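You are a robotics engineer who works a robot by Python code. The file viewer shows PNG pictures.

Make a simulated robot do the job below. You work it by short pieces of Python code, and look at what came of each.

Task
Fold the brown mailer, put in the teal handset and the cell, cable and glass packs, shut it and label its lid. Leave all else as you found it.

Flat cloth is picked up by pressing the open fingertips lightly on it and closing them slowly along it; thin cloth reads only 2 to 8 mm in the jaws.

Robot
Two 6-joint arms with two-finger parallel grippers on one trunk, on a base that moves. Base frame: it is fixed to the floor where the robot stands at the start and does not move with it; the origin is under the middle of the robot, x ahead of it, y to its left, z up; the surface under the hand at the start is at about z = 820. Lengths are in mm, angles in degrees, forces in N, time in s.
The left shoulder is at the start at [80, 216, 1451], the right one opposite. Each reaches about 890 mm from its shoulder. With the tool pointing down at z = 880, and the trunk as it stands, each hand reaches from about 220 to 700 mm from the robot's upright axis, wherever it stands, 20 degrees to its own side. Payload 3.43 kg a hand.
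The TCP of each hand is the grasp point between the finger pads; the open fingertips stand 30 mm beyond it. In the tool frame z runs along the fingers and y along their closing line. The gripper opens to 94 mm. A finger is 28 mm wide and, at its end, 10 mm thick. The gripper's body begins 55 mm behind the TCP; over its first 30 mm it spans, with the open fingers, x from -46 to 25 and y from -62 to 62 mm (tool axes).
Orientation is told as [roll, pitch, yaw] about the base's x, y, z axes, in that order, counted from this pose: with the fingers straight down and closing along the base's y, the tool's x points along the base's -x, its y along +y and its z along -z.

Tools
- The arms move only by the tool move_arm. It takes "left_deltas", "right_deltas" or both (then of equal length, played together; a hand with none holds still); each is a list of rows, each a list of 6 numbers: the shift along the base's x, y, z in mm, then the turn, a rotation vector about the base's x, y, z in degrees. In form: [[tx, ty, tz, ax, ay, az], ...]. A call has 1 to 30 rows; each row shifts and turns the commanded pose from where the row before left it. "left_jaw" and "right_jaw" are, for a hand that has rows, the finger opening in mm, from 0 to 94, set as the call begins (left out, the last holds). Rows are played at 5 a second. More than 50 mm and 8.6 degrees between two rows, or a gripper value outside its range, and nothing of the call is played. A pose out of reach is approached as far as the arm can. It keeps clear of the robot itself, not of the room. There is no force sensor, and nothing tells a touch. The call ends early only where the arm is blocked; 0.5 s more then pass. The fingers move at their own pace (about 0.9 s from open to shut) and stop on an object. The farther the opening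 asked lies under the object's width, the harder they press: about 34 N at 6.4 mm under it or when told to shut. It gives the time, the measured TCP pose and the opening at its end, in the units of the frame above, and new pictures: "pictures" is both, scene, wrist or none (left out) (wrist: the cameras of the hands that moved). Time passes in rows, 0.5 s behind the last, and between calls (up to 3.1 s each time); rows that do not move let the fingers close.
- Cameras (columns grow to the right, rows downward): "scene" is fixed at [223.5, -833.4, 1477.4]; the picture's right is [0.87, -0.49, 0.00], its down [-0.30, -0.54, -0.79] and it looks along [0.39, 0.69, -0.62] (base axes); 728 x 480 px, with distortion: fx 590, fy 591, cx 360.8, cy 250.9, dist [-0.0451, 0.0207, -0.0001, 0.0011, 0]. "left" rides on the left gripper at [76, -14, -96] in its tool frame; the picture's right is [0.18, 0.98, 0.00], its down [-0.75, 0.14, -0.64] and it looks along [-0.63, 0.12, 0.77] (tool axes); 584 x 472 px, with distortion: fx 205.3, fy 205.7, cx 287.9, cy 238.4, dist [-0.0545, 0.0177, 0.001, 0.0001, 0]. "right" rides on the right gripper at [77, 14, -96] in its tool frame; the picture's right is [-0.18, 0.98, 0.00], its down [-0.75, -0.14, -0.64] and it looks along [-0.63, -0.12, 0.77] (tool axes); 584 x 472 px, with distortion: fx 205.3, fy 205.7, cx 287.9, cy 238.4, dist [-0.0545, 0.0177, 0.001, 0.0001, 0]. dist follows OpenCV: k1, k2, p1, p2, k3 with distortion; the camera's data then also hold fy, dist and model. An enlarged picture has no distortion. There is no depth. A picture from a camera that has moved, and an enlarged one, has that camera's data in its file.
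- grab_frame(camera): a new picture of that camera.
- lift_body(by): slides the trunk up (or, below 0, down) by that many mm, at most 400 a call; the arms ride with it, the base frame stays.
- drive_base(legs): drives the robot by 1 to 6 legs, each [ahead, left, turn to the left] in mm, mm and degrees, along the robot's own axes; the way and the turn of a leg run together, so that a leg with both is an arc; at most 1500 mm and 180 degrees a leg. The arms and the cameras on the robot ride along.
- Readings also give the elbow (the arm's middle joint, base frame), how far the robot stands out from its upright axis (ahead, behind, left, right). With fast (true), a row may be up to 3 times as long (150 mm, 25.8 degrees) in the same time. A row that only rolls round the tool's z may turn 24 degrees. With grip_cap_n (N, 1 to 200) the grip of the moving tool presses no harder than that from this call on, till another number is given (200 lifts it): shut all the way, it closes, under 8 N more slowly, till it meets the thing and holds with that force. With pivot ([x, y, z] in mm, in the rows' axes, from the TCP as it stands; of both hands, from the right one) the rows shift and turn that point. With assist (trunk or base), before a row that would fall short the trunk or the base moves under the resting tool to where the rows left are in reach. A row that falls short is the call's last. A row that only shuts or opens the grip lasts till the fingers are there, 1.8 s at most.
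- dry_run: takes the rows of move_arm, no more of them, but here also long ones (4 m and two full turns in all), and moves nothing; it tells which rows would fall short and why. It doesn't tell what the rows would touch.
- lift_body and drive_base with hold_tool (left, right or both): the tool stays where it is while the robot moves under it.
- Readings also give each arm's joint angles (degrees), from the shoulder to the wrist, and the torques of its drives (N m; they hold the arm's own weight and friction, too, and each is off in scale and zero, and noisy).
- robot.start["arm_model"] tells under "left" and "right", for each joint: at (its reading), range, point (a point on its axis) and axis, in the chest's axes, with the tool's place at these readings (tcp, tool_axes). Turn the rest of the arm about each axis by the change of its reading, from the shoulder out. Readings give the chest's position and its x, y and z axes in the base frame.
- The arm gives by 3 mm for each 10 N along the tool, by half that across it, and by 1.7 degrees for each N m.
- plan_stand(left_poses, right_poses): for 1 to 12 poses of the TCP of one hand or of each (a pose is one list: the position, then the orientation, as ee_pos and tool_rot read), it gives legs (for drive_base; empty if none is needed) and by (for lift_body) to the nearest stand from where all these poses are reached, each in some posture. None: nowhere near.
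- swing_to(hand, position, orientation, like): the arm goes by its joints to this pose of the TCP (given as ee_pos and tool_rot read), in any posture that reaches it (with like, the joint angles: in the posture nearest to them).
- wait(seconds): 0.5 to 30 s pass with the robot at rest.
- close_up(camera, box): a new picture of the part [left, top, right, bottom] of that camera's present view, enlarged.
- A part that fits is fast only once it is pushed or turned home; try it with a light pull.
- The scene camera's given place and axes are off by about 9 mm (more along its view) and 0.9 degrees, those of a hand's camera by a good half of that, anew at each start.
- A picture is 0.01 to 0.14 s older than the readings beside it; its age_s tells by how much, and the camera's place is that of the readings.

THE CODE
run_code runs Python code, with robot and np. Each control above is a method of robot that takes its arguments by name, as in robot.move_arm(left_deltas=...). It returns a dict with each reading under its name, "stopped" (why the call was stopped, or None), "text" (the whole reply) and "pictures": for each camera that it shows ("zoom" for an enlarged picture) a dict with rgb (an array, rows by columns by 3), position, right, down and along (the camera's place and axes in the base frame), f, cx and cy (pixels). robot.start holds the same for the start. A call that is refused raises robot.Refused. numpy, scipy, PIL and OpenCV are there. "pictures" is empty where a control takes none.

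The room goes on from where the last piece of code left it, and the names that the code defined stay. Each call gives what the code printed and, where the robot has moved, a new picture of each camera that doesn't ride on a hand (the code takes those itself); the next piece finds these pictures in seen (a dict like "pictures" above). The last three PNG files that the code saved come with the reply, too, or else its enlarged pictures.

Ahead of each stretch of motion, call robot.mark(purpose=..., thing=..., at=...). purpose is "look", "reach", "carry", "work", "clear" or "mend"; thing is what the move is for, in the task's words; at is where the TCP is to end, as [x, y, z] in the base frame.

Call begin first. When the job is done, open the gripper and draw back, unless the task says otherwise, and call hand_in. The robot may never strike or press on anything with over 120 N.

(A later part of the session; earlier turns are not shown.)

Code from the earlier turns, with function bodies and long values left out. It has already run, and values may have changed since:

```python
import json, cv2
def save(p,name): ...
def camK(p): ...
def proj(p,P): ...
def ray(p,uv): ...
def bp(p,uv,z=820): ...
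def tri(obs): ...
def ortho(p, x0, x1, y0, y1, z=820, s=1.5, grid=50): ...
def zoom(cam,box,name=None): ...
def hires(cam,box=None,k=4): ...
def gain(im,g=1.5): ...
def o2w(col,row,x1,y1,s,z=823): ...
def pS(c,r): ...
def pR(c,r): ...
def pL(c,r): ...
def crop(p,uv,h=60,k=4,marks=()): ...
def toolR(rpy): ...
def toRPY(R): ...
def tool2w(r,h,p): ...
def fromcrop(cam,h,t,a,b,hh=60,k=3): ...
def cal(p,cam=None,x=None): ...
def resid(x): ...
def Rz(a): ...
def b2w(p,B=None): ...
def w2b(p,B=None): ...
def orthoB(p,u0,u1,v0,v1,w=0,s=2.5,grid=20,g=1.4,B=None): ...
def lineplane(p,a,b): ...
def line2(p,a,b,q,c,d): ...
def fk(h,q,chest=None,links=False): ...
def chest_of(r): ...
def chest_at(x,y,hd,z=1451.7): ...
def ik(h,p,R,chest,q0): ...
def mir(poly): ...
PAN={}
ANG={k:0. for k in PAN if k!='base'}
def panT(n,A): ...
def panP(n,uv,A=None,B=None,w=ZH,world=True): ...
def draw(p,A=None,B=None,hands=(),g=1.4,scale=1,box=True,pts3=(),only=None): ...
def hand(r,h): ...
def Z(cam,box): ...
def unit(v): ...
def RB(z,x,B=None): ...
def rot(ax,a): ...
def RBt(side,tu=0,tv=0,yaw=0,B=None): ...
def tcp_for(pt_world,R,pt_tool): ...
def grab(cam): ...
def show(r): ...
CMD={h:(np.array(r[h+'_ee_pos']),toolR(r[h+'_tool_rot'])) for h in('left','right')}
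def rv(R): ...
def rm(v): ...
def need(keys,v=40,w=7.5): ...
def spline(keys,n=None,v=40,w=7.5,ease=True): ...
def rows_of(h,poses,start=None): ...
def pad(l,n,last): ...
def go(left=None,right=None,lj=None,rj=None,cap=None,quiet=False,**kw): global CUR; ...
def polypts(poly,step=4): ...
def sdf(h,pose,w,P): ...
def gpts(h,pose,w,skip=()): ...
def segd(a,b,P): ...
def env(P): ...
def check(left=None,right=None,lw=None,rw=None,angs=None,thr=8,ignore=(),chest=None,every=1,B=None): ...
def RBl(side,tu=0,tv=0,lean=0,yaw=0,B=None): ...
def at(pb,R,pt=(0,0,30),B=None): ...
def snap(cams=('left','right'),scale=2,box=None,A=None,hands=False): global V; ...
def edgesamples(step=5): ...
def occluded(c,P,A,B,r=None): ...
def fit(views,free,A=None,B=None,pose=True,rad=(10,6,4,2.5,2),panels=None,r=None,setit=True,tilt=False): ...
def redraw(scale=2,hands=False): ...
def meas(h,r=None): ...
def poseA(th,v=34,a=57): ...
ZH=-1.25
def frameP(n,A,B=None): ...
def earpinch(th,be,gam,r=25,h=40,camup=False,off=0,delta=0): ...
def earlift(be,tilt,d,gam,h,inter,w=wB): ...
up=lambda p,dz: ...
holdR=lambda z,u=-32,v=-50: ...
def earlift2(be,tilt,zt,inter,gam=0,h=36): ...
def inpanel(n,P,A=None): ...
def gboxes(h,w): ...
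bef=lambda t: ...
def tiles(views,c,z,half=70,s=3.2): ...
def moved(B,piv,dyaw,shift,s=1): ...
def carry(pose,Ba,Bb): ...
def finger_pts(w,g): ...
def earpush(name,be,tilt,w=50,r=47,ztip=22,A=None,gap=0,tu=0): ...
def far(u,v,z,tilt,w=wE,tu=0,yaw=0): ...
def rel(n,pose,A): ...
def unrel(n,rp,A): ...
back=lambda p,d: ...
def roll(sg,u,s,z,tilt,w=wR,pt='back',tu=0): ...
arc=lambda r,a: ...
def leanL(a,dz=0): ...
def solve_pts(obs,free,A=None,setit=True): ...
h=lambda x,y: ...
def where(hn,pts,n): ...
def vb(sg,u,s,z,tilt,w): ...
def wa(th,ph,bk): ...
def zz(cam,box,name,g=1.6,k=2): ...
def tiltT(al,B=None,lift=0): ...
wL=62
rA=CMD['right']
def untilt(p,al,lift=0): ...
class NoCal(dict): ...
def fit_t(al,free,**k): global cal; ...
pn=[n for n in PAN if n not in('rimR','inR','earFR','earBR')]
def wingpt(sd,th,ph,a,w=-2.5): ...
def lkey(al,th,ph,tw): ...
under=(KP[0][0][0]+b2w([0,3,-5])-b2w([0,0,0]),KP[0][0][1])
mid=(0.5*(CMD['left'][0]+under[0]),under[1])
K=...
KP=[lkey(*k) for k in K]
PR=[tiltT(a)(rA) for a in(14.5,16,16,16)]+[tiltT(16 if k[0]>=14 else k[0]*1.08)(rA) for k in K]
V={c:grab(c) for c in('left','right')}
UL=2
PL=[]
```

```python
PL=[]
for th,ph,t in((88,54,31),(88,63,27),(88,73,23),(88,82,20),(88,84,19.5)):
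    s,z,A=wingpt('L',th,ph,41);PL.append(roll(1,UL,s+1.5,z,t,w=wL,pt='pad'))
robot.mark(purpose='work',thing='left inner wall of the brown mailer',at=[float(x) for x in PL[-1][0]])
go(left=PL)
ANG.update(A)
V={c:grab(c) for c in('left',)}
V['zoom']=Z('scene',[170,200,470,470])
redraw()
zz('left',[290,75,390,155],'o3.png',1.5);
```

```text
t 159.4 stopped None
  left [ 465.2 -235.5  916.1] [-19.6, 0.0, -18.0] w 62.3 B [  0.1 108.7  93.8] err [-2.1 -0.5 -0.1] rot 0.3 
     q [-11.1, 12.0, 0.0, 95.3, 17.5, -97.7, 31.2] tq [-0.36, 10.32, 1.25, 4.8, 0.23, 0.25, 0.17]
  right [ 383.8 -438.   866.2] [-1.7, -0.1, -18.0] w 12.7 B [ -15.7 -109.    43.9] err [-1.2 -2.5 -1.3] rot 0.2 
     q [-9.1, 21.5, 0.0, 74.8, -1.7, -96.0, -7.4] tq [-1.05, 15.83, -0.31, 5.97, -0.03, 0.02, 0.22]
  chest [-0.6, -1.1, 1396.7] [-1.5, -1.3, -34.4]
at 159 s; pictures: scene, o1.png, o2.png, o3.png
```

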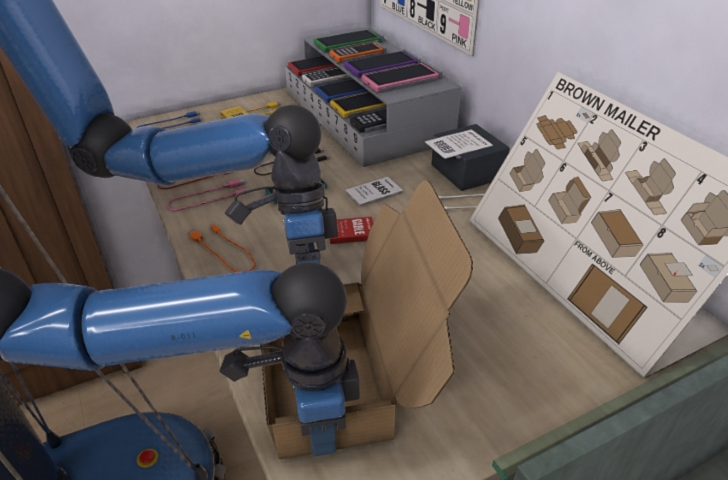

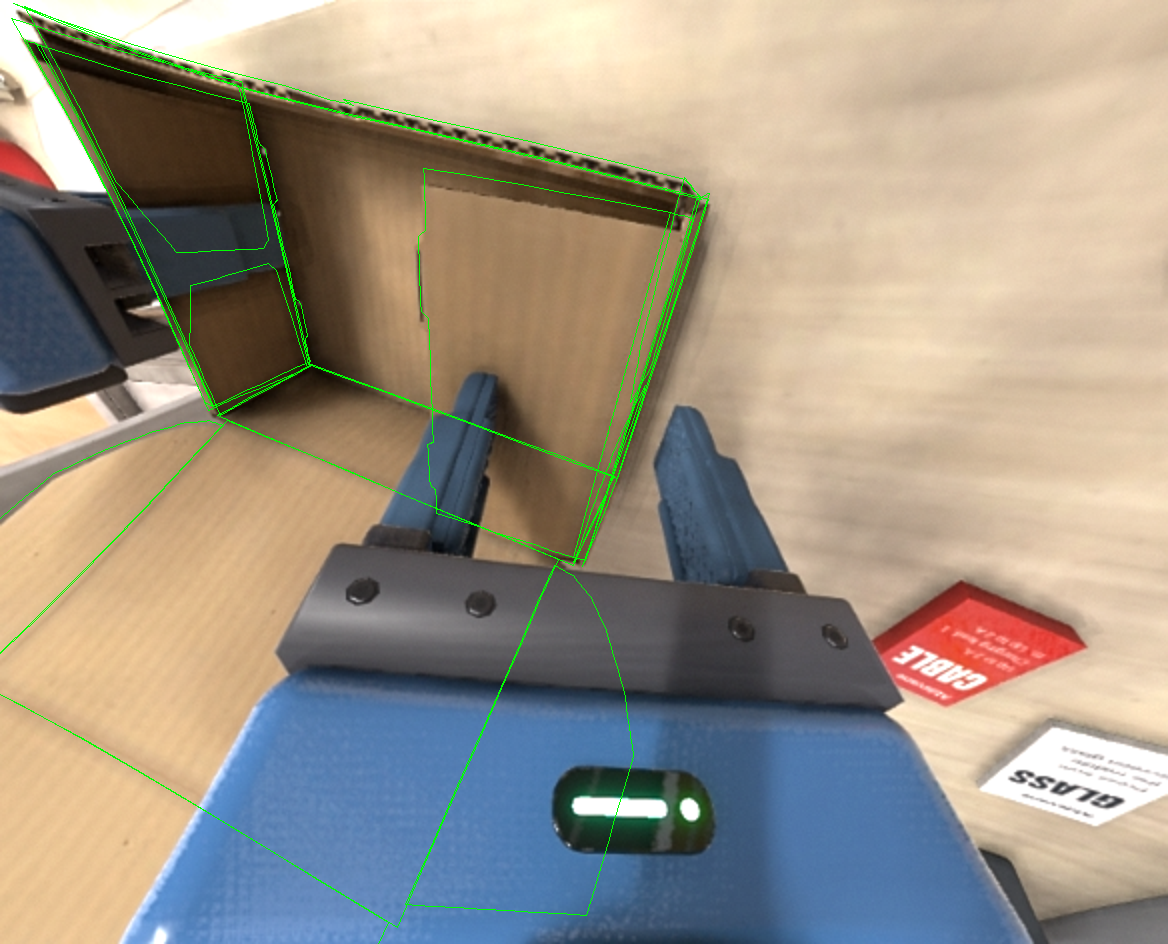

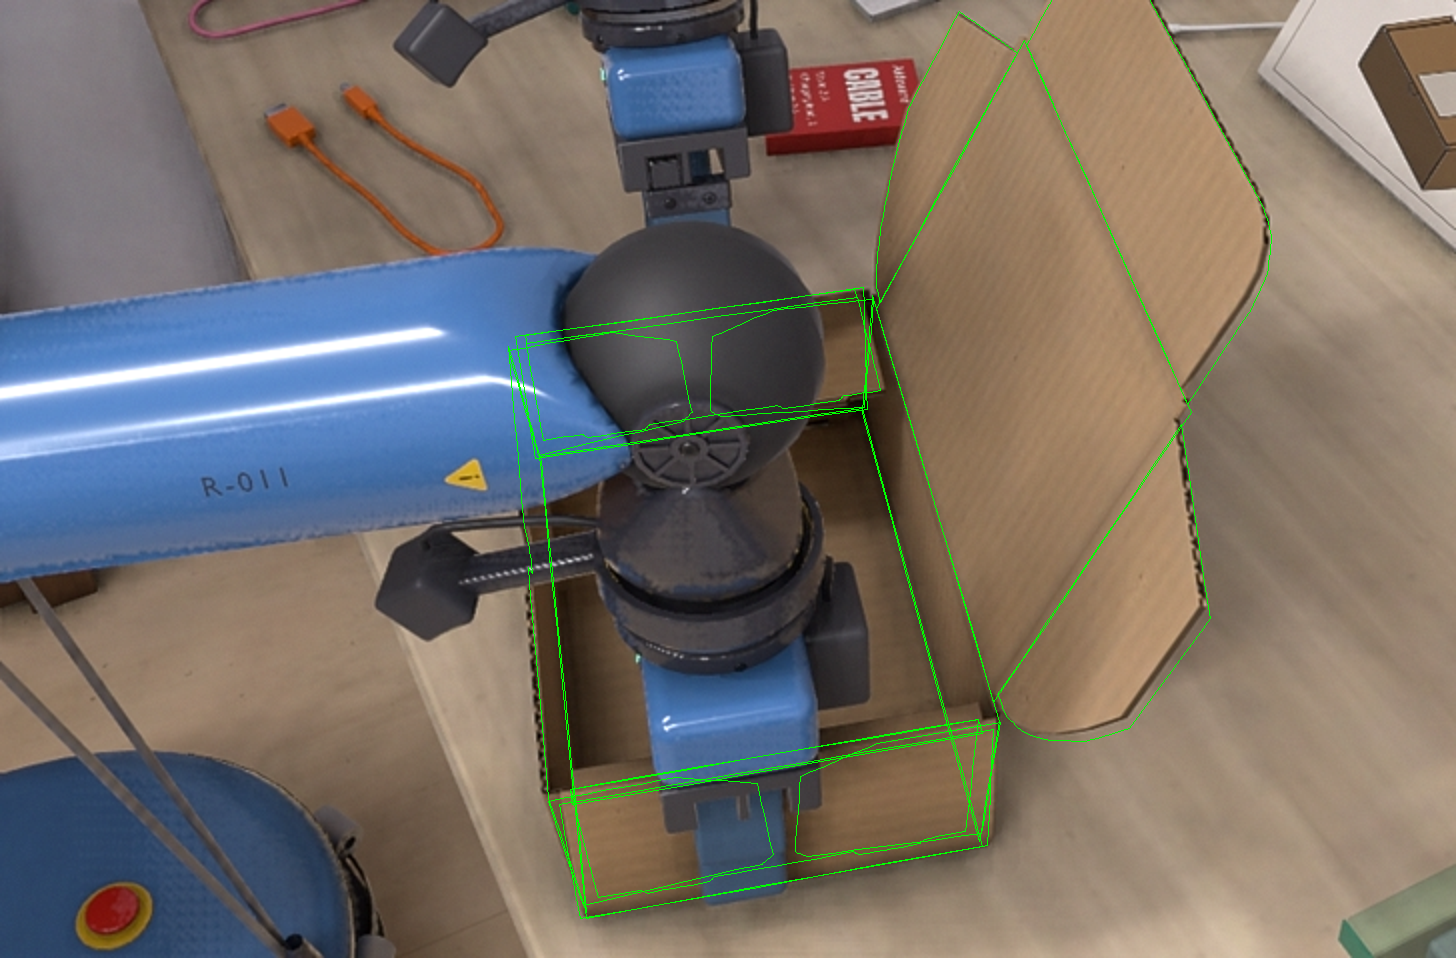

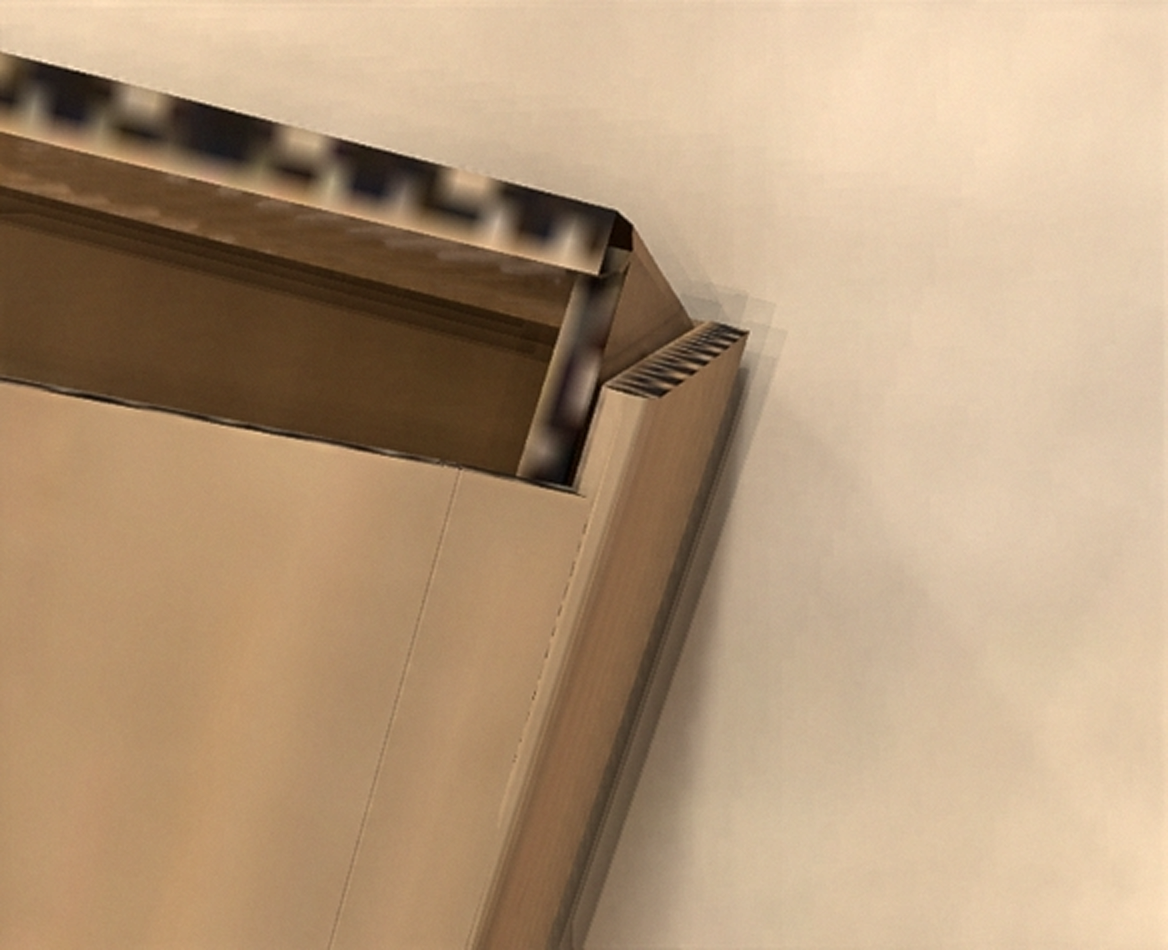

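```python
w=44
PL=[vb(1,UL,s,z,t,w) for s,z,t in((4,59,18),(2.5,57,15),(2.5,52,13),(2.5,46,11),(2.5,42,10))]
robot.mark(purpose='work',thing='left inner wall of the brown mailer',at=[float(x) for x in PL[-1][0]])
go(left=PL,lj=w)
ANG.update(outL=90,rimL=90,inL=30)
V={c:grab(c) for c in('left',)}
redraw()
zz('left',[280,85,380,165],'o3.png',1.5);
```

```text
t 161.4 stopped None
  left [ 462.7 -244.5  896.8] [-9.7, 0.2, -18.0] w 44.3 B [ 0.5 99.4 74.5] err [-1.4  0.8  0.4] rot 0.4 
     q [-16.0, 15.3, 0.0, 88.8, 8.4, -99.0, 34.0] tq [-1.01, 10.28, 1.32, 4.63, 0.42, 0.58, 0.14]
  right [ 383.9 -437.9  866.5] [-1.7, -0.1, -18.0] w 12.6 B [ -15.6 -108.9   44.2] err [-1.1 -2.4 -1. ] rot 0.2 
     q [-9.1, 21.6, 0.0, 74.7, -1.7, -96.0, -7.3] tq [-1.76, 15.88, -0.44, 6.32, 0.25, -0.11, 0.17]
  chest [-0.7, -0.7, 1396.7] [-1.5, -1.2, -34.4]
at 161 s; pictures: scene, o1.png, o3.png
```

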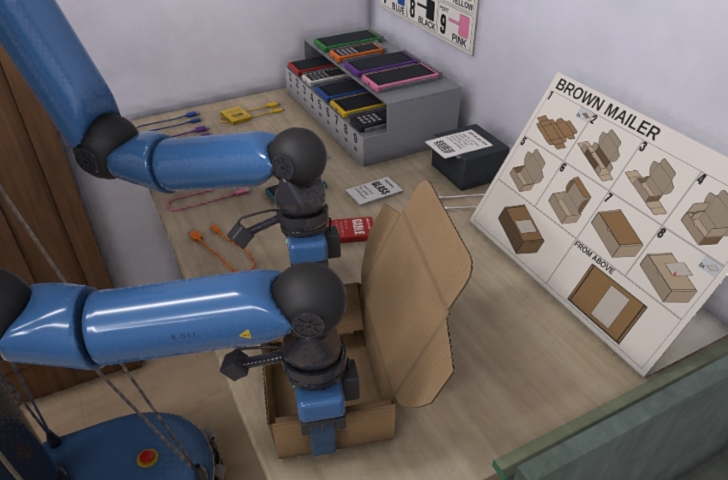

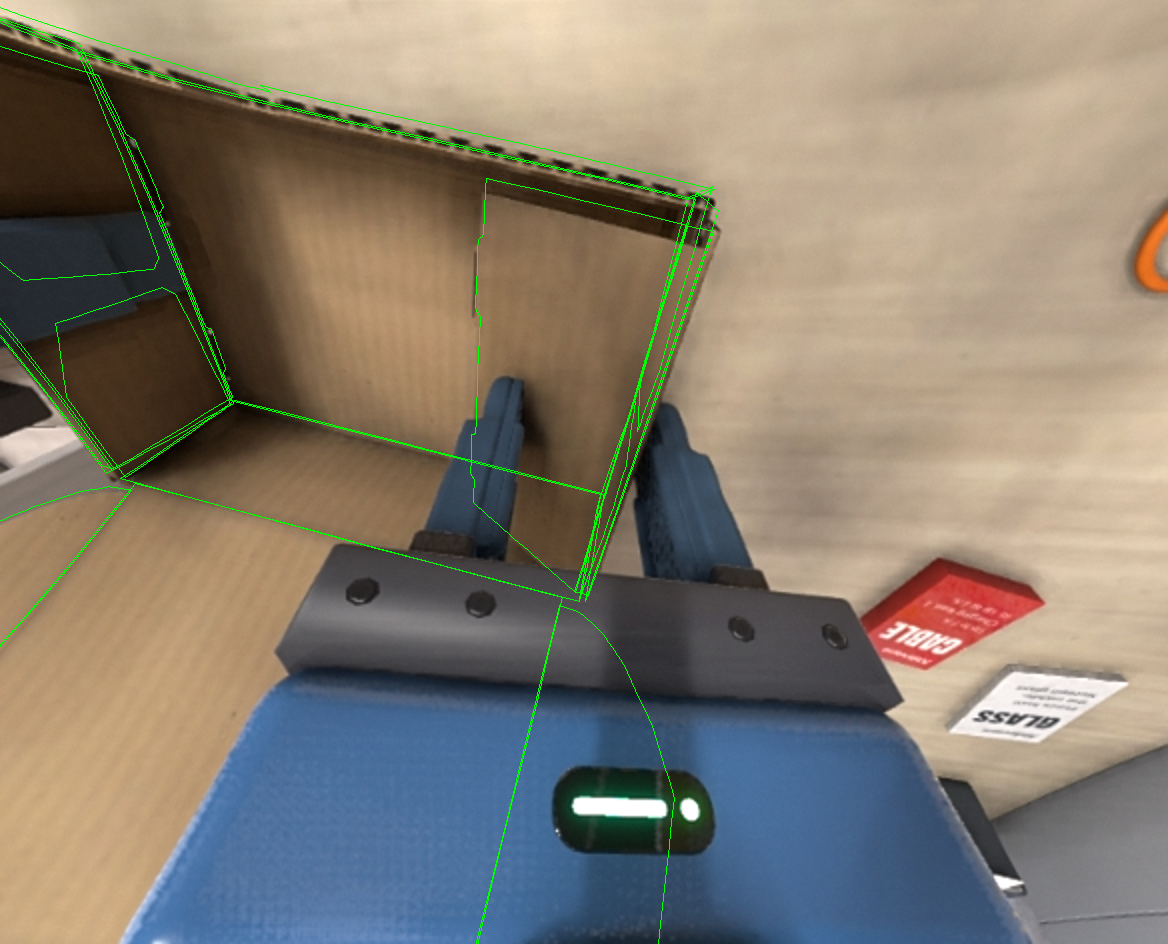

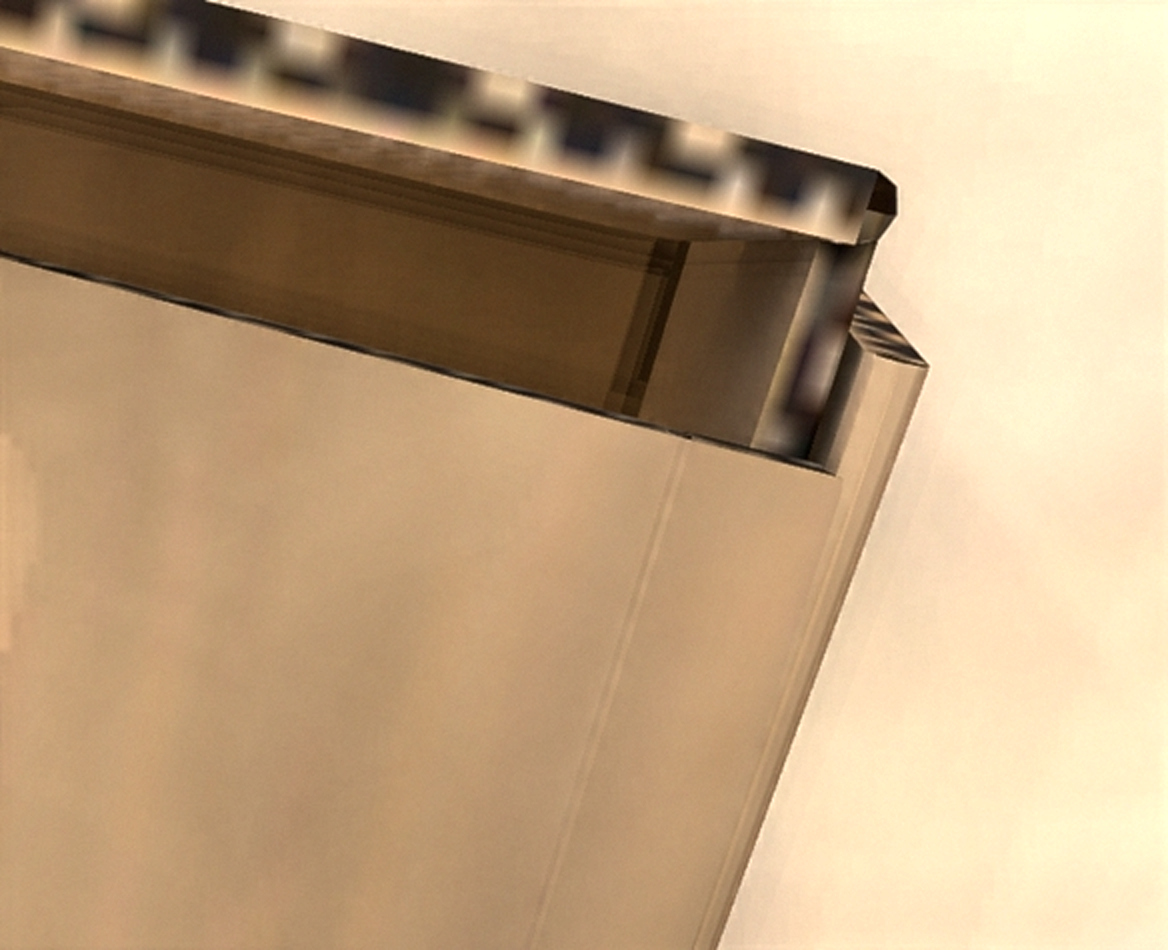

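```python
PL=[roll(1,UL,s,z,t,w=w,pt='pad') for s,z,t in((-39,41,8),(-35,33,5),(-30,27,2),(-25,23,0))]
PF=at([UL,110,22+ZH],RBt((-1,0),tv=-1.5))
robot.mark(purpose='work',thing='left inner wall of the brown mailer',at=[float(x) for x in PF[0]])
go(left=PL,quiet=True)
go(left=[PF]*4,lj=0)
ANG.update(outL=90,rimL=90,inL=90,earFL=90,earBL=90)
V={c:grab(c) for c in('left',)}
redraw()
zz('left',[245,120,345,220],'o2.png',2.2)
zz('right',[514,180,584,250],'o3.png',2.);
```

```text
t 163.6 stopped None
  left [ 467.3 -233.8  872.6] [0.6, 0.2, -18.1] w 13.5 B [  1.6 111.   50.3] err [ 0.1  1.8 -0.4] rot 1.0 
     q [-18.7, 17.5, 0.0, 82.1, -0.4, -100.1, 34.8] tq [-2.63, 11.36, 1.26, 4.09, 0.2, 0.42, 0.16]
  right [ 382.7 -437.9  865.8] [-1.7, 0.0, -18.1] w 12.7 B [ -16.7 -109.2   43.5] err [-2.3 -2.4 -1.7] rot 0.2 
     q [-8.9, 21.7, 0.0, 74.5, -1.6, -95.9, -7.4] tq [-3.1, 16.59, -0.39, 7.05, 0.6, -0.17, 0.19]
  chest [2.6, 1.8, 1396.7] [-1.4, -1.2, -34.4]
at 164 s; pictures: scene, o1.png, o2.png, o3.png
```

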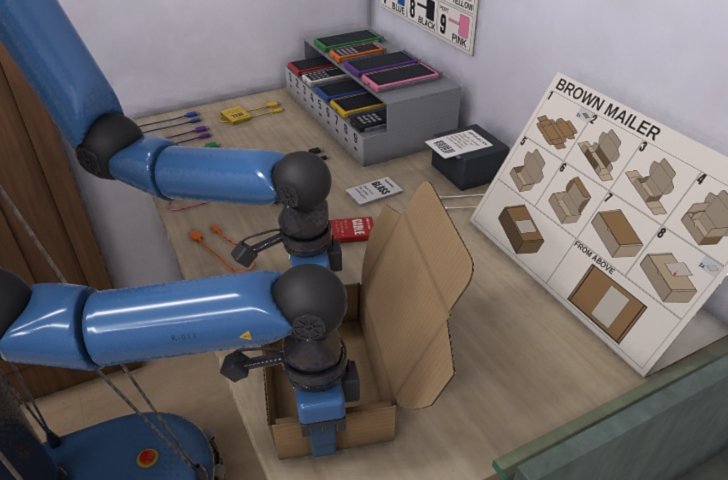

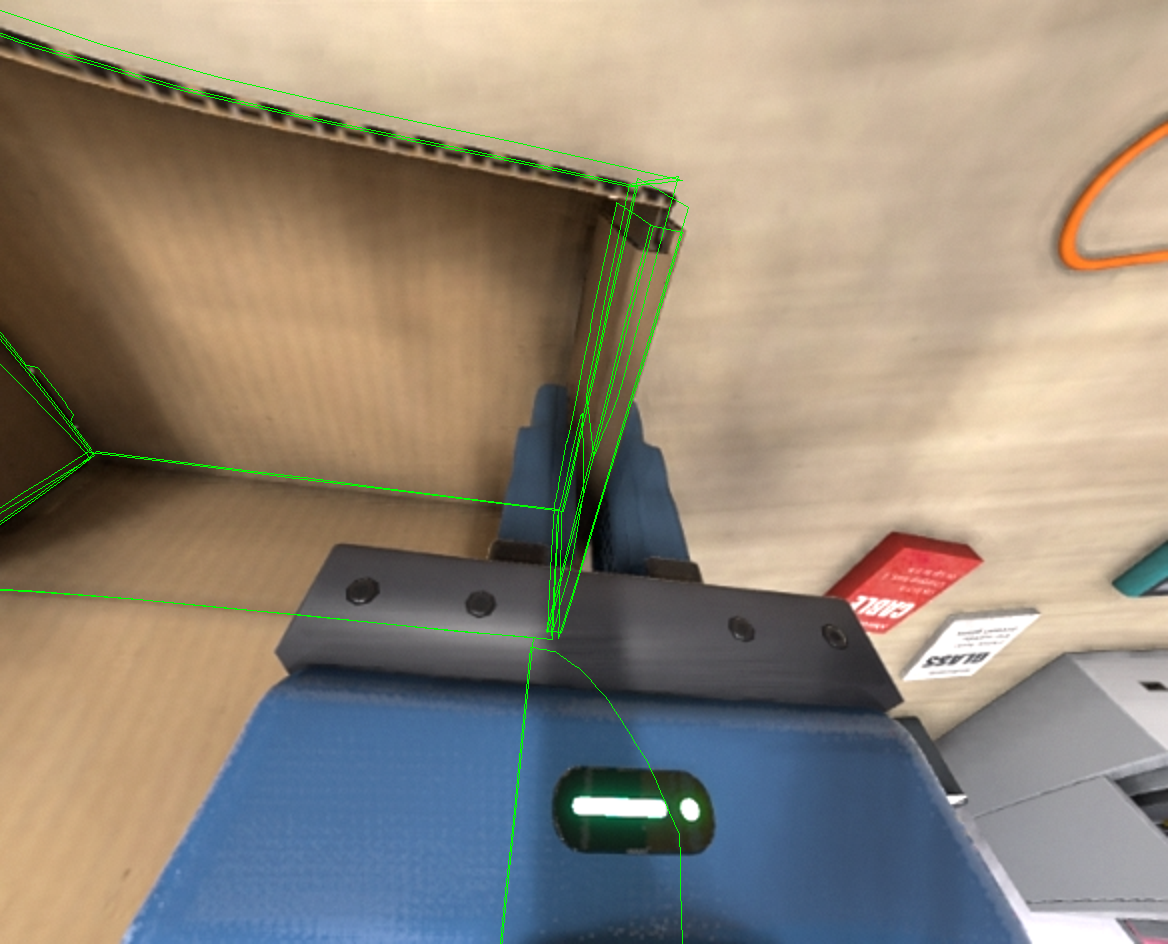

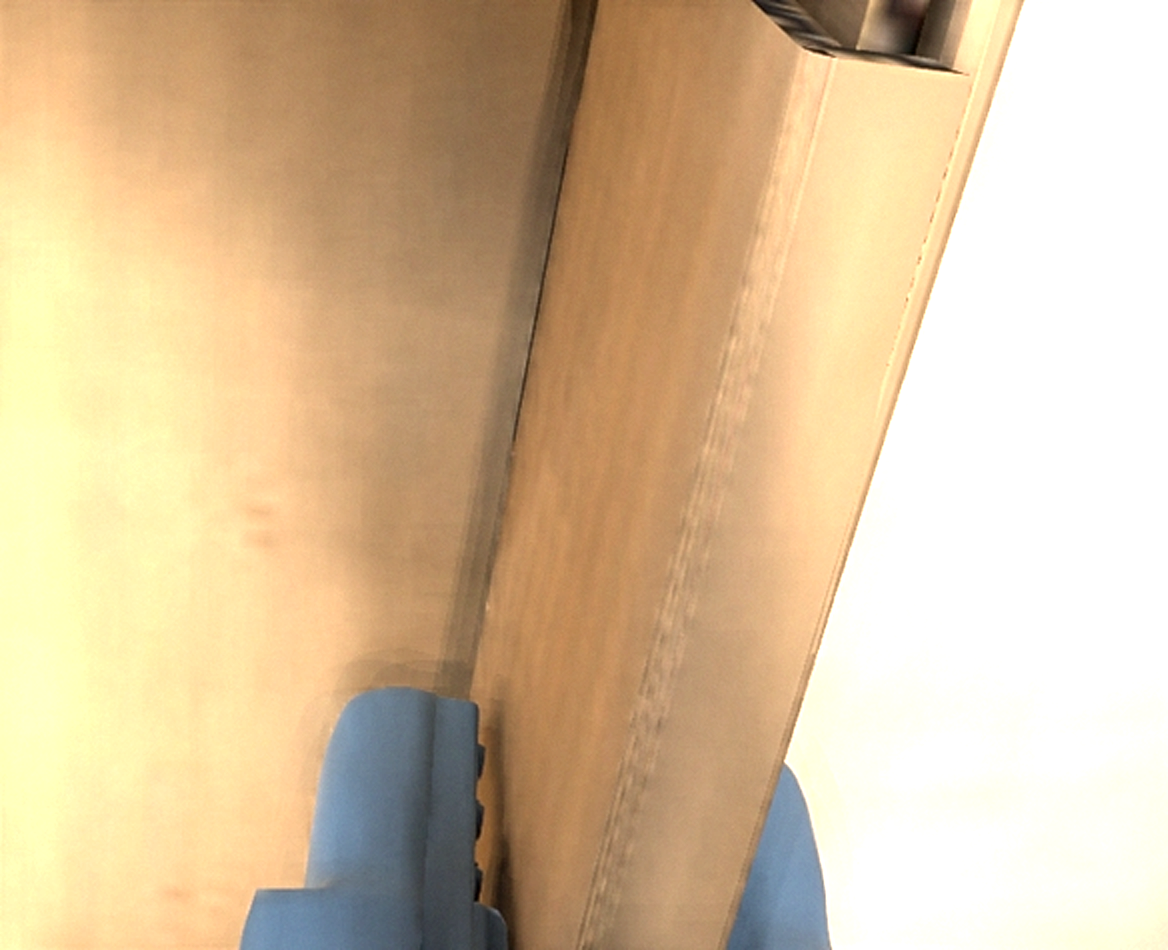

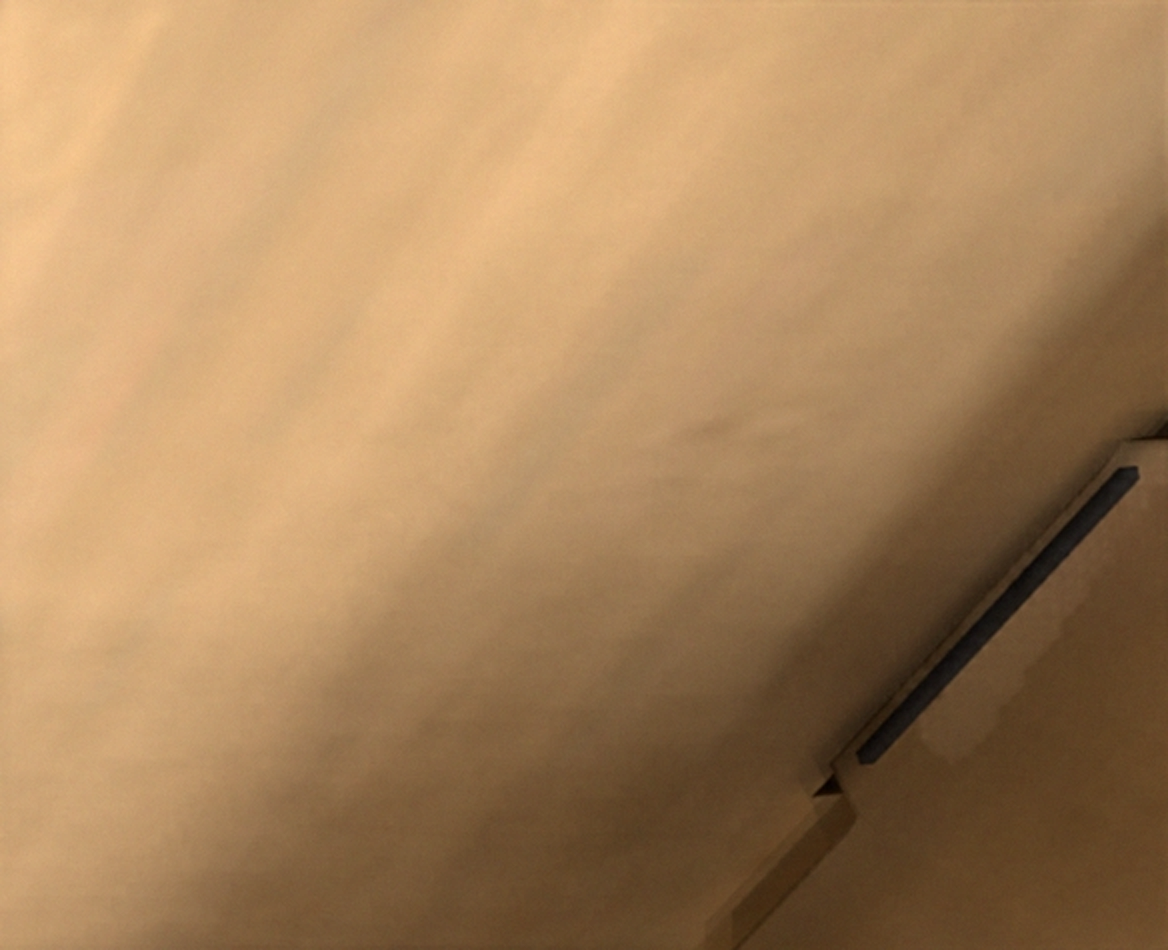

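```python
PF2=at([UL,115,23.5+ZH],RBt((-1,0),tv=-4))
robot.mark(purpose='work',thing='tabs of the left inner wall',at=[float(x) for x in PF2[0]])
go(left=spline([PF,PF2],2))
zz('left',[245,100,345,220],'o2.png',2.2)
zz('right',[514,180,584,250],'o3.png',2.);
```

```text
t 164.4 stopped None
  left [ 468.  -232.3  874.9] [2.7, 0.3, -18.0] w 13.5 B [  1.8 112.6  52.6] err [-0.3 -0.2  0.4] rot 1.4 
     q [-19.1, 18.0, 0.0, 81.5, -2.0, -101.3, 35.1] tq [-0.35, 11.84, 1.22, 4.42, -0.86, -0.4, 0.16]
  right [ 384.2 -436.1  865.8] [-1.5, 0.3, -18.1] w 12.7 B [ -15.8 -107.1   43.5] err [-0.8 -0.6 -1.7] rot 0.5 
     q [-9.0, 21.8, 0.0, 74.3, -1.5, -96.2, -7.4] tq [-0.57, 17.28, -0.3, 7.32, -0.39, 0.13, 0.17]
  chest [-0.3, -0.0, 1396.9] [-1.5, -1.3, -34.4]
at 164 s; pictures: scene, o2.png, o3.png
```

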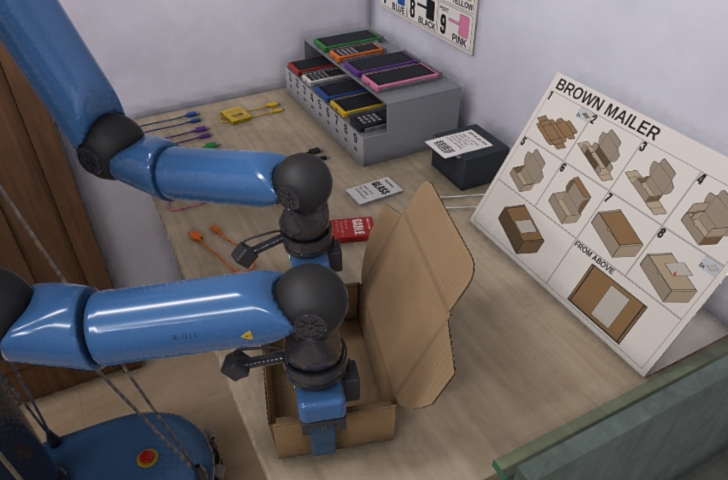

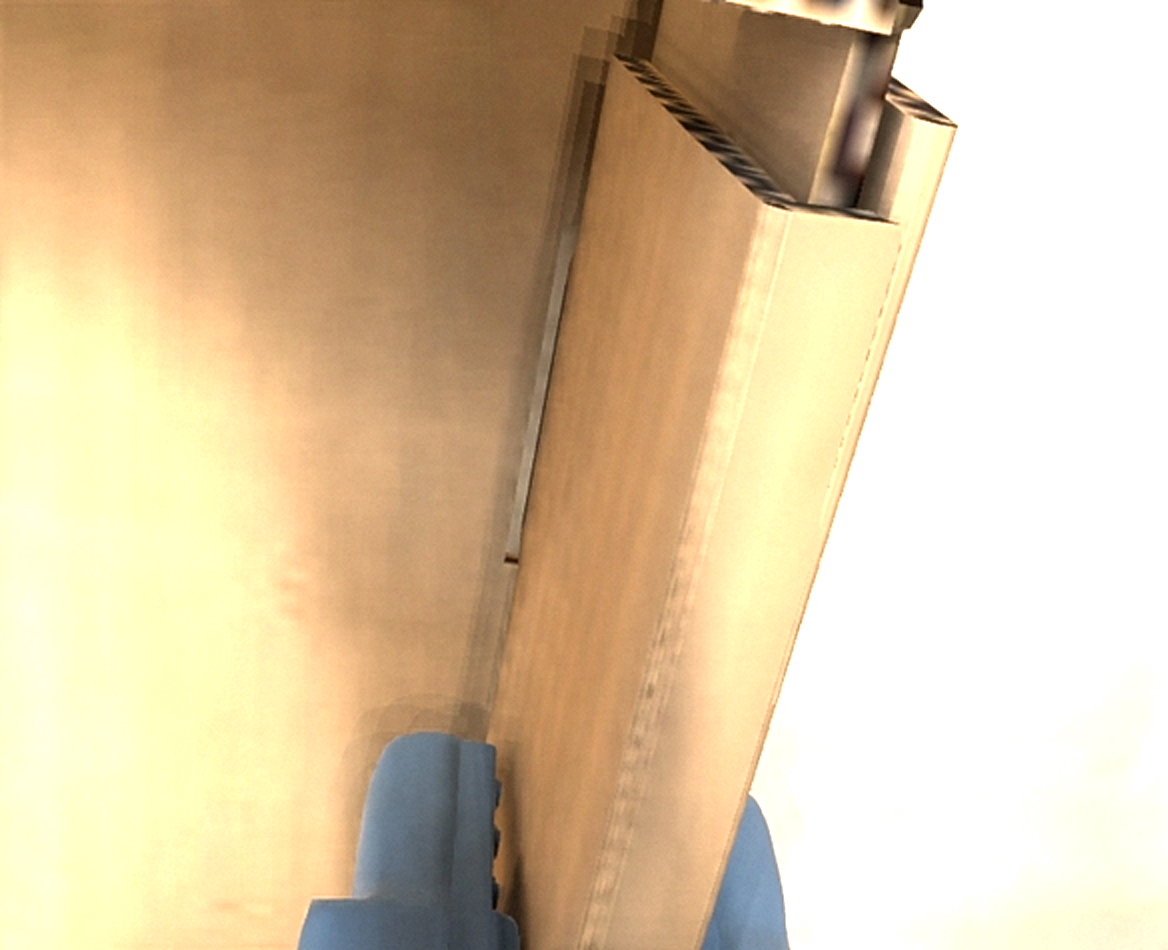

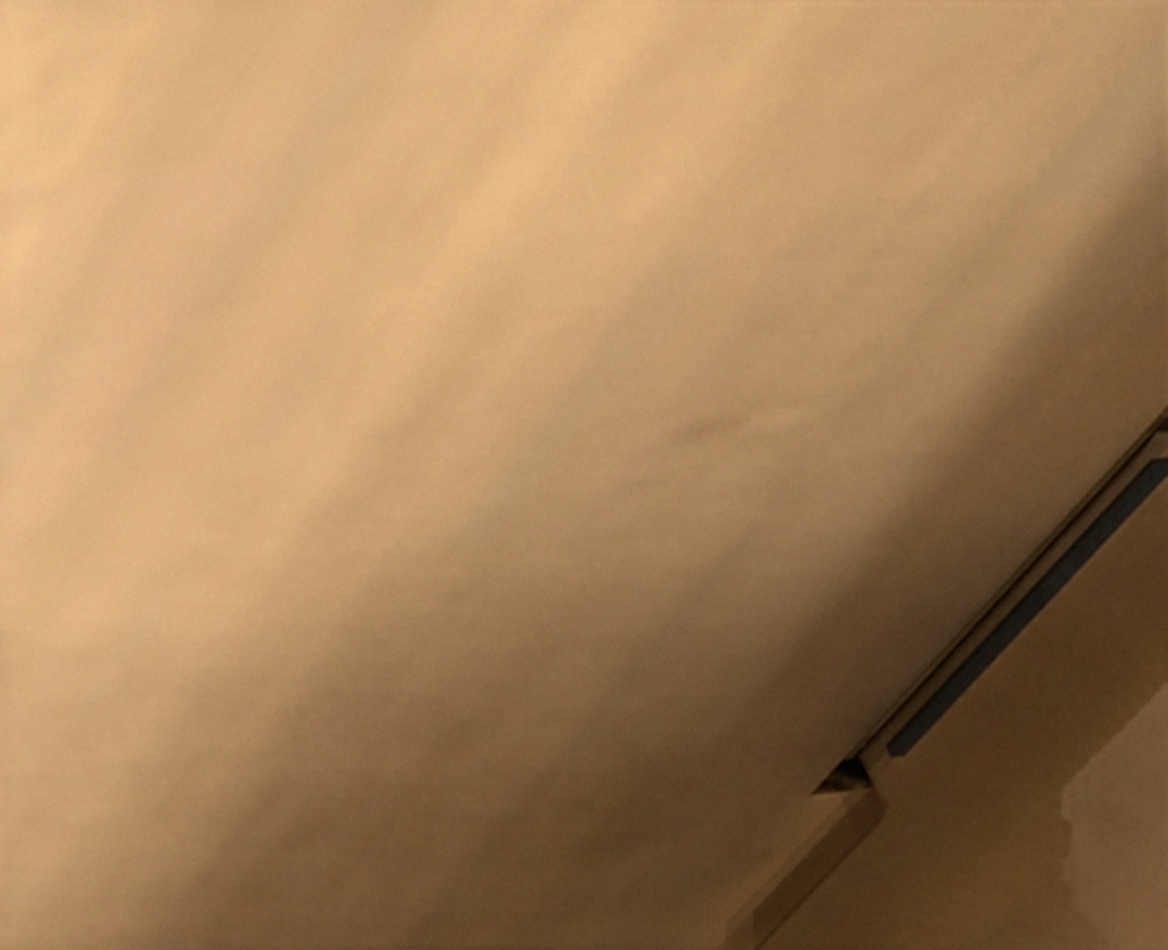

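```python
PL=[up(CMD['left'],-d) for d in(3,7,11,15,17)]
robot.mark(purpose='work',thing='tabs of the left inner wall',at=[float(x) for x in PL[-1][0]])
go(left=PL,cap=16)
zz('left',[245,110,345,220],'o2.png',2.2)
zz('right',[514,180,584,250],'o3.png',2.);
```

```text
t 165.8 stopped None
  left [ 467.1 -231.2  864. ] [3.3, -0.1, -18.1] w 15.3 B [  0.6 113.4  41.7] err [-1.2  0.9  6.5] rot 0.8 
     q [-19.4, 18.2, 0.0, 79.2, -2.7, -99.4, 35.2] tq [-1.54, 6.71, 1.3, 0.41, 0.11, 0.86, 0.12]
  right [ 383.4 -436.2  866.9] [-1.6, 0.0, -18.2] w 12.7 B [ -16.6 -107.4   44.6] err [-1.6 -0.7 -0.6] rot 0.4 
     q [-9.0, 21.7, 0.0, 74.4, -1.7, -95.9, -7.2] tq [-1.98, 15.95, -0.18, 6.93, 0.07, -0.22, 0.08]
  chest [-1.0, 1.1, 1396.4] [-1.5, -1.2, -34.4]
at 166 s; pictures: scene, o2.png, o3.png
```

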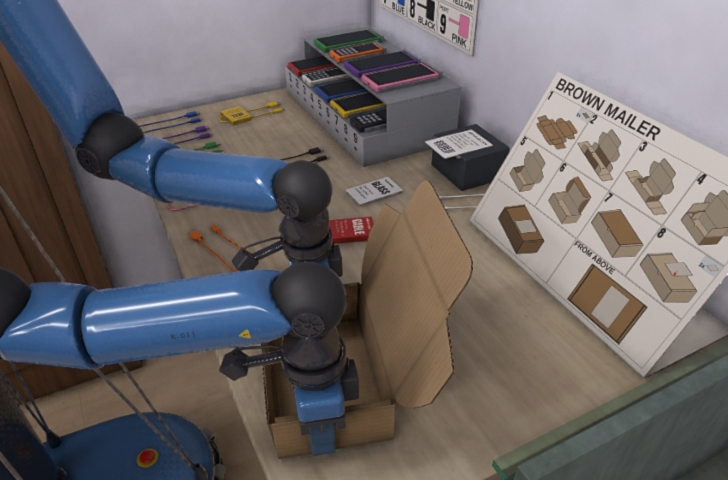

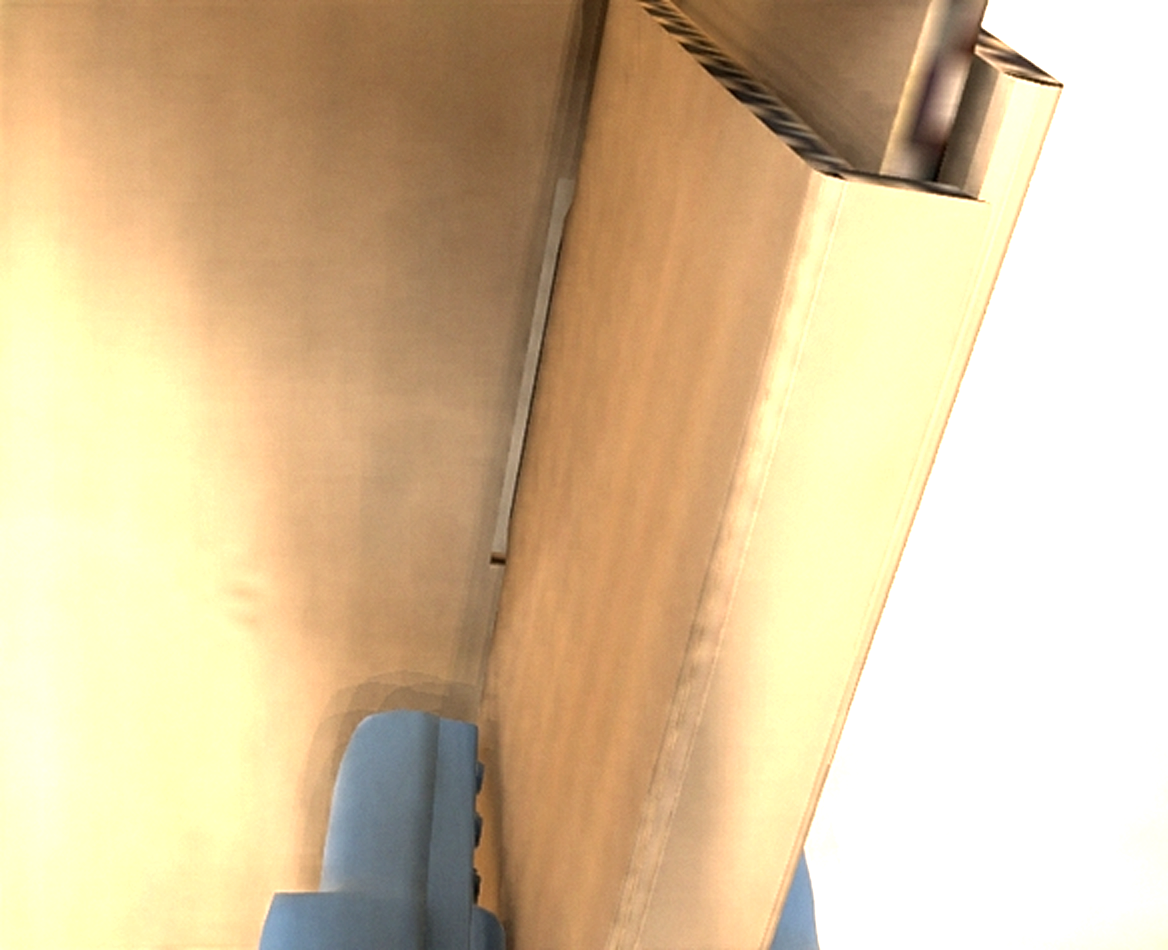

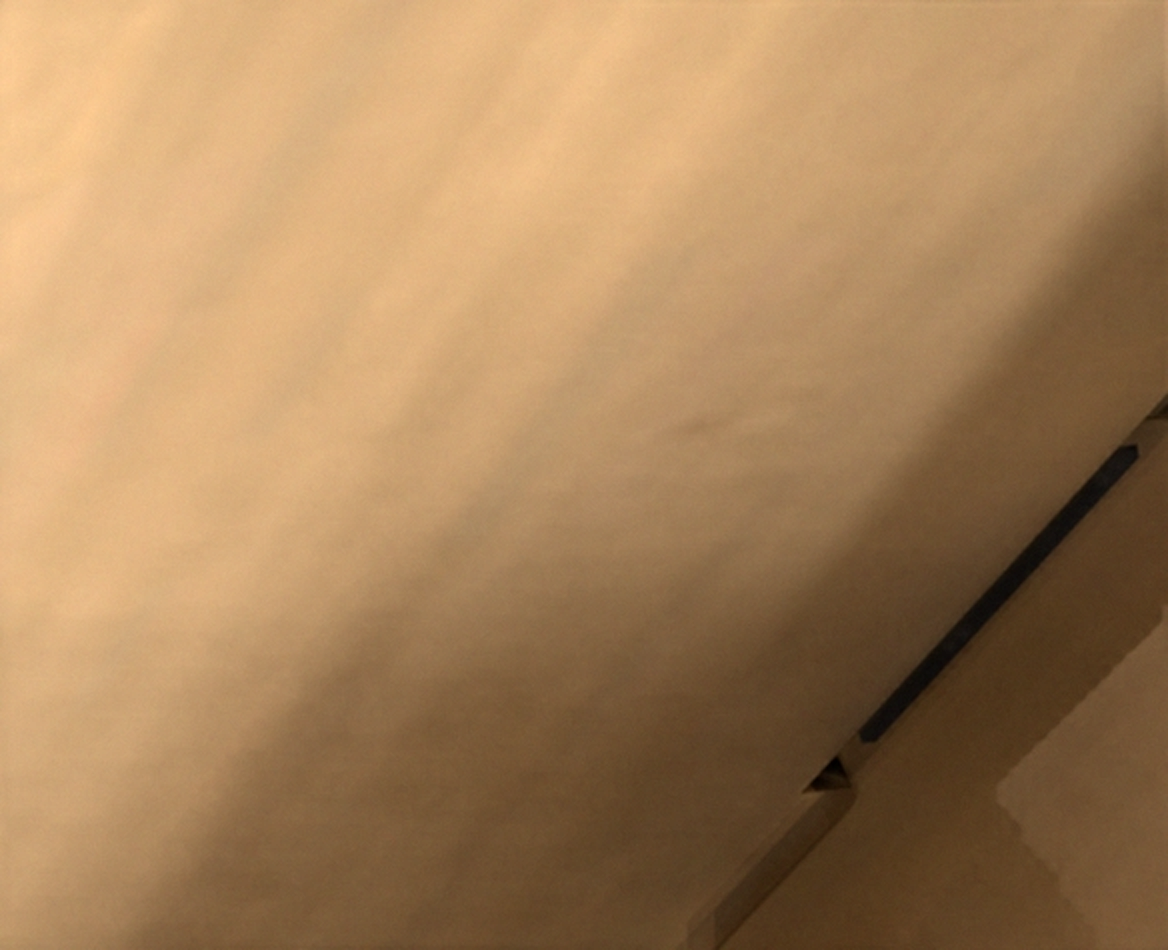

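```python
robot.mark(purpose='clear',thing='side walls of the brown mailer',at=[float(x) for x in up(CMD['left'],7)[0]])
go(left=[up(CMD['left'],2),up(CMD['left'],6),up(CMD['left'],7)],right=[CMD['right']]*3,lj=32,rj=32,cap=200)
a=gain(Z('left',[245,110,345,220])['rgb'],2.);b=gain(Z('right',[245,120,345,220])['rgb'],2.2)
save(cv2.resize(np.hstack([a,b]),None,fx=1.5,fy=1.5,interpolation=cv2.INTER_CUBIC),'o1.png')
zz('left',[0,170,70,240],'o2.png',2.)
zz('right',[514,180,584,250],'o3.png',2.);
```

```text
t 166.9 stopped None
  left [ 466.1 -232.   863.9] [3.9, 0.4, -18.1] w 32.1 B [ -0.1 112.3  41.6] err [-2.2  0.1 -0.6] rot 0.5 
     q [-19.6, 18.4, 0.0, 79.0, -3.0, -99.9, 35.3] tq [0.24, 12.82, 1.34, 5.57, -0.35, 0.02, 0.1]
  right [ 384.2 -437.4  866.8] [-2.2, 0.1, -17.6] w 32.1 B [ -15.5 -108.3   44.5] err [-0.8 -1.9 -0.7] rot 0.5 
     q [-9.3, 21.7, 0.0, 74.6, -2.2, -96.0, -7.5] tq [-0.06, 16.25, -0.5, 6.55, 0.09, 0.18, 0.09]
  chest [0.7, 0.0, 1397.3] [-1.5, -1.2, -34.4]
at 167 s; pictures: scene, o1.png, o2.png, o3.png
```

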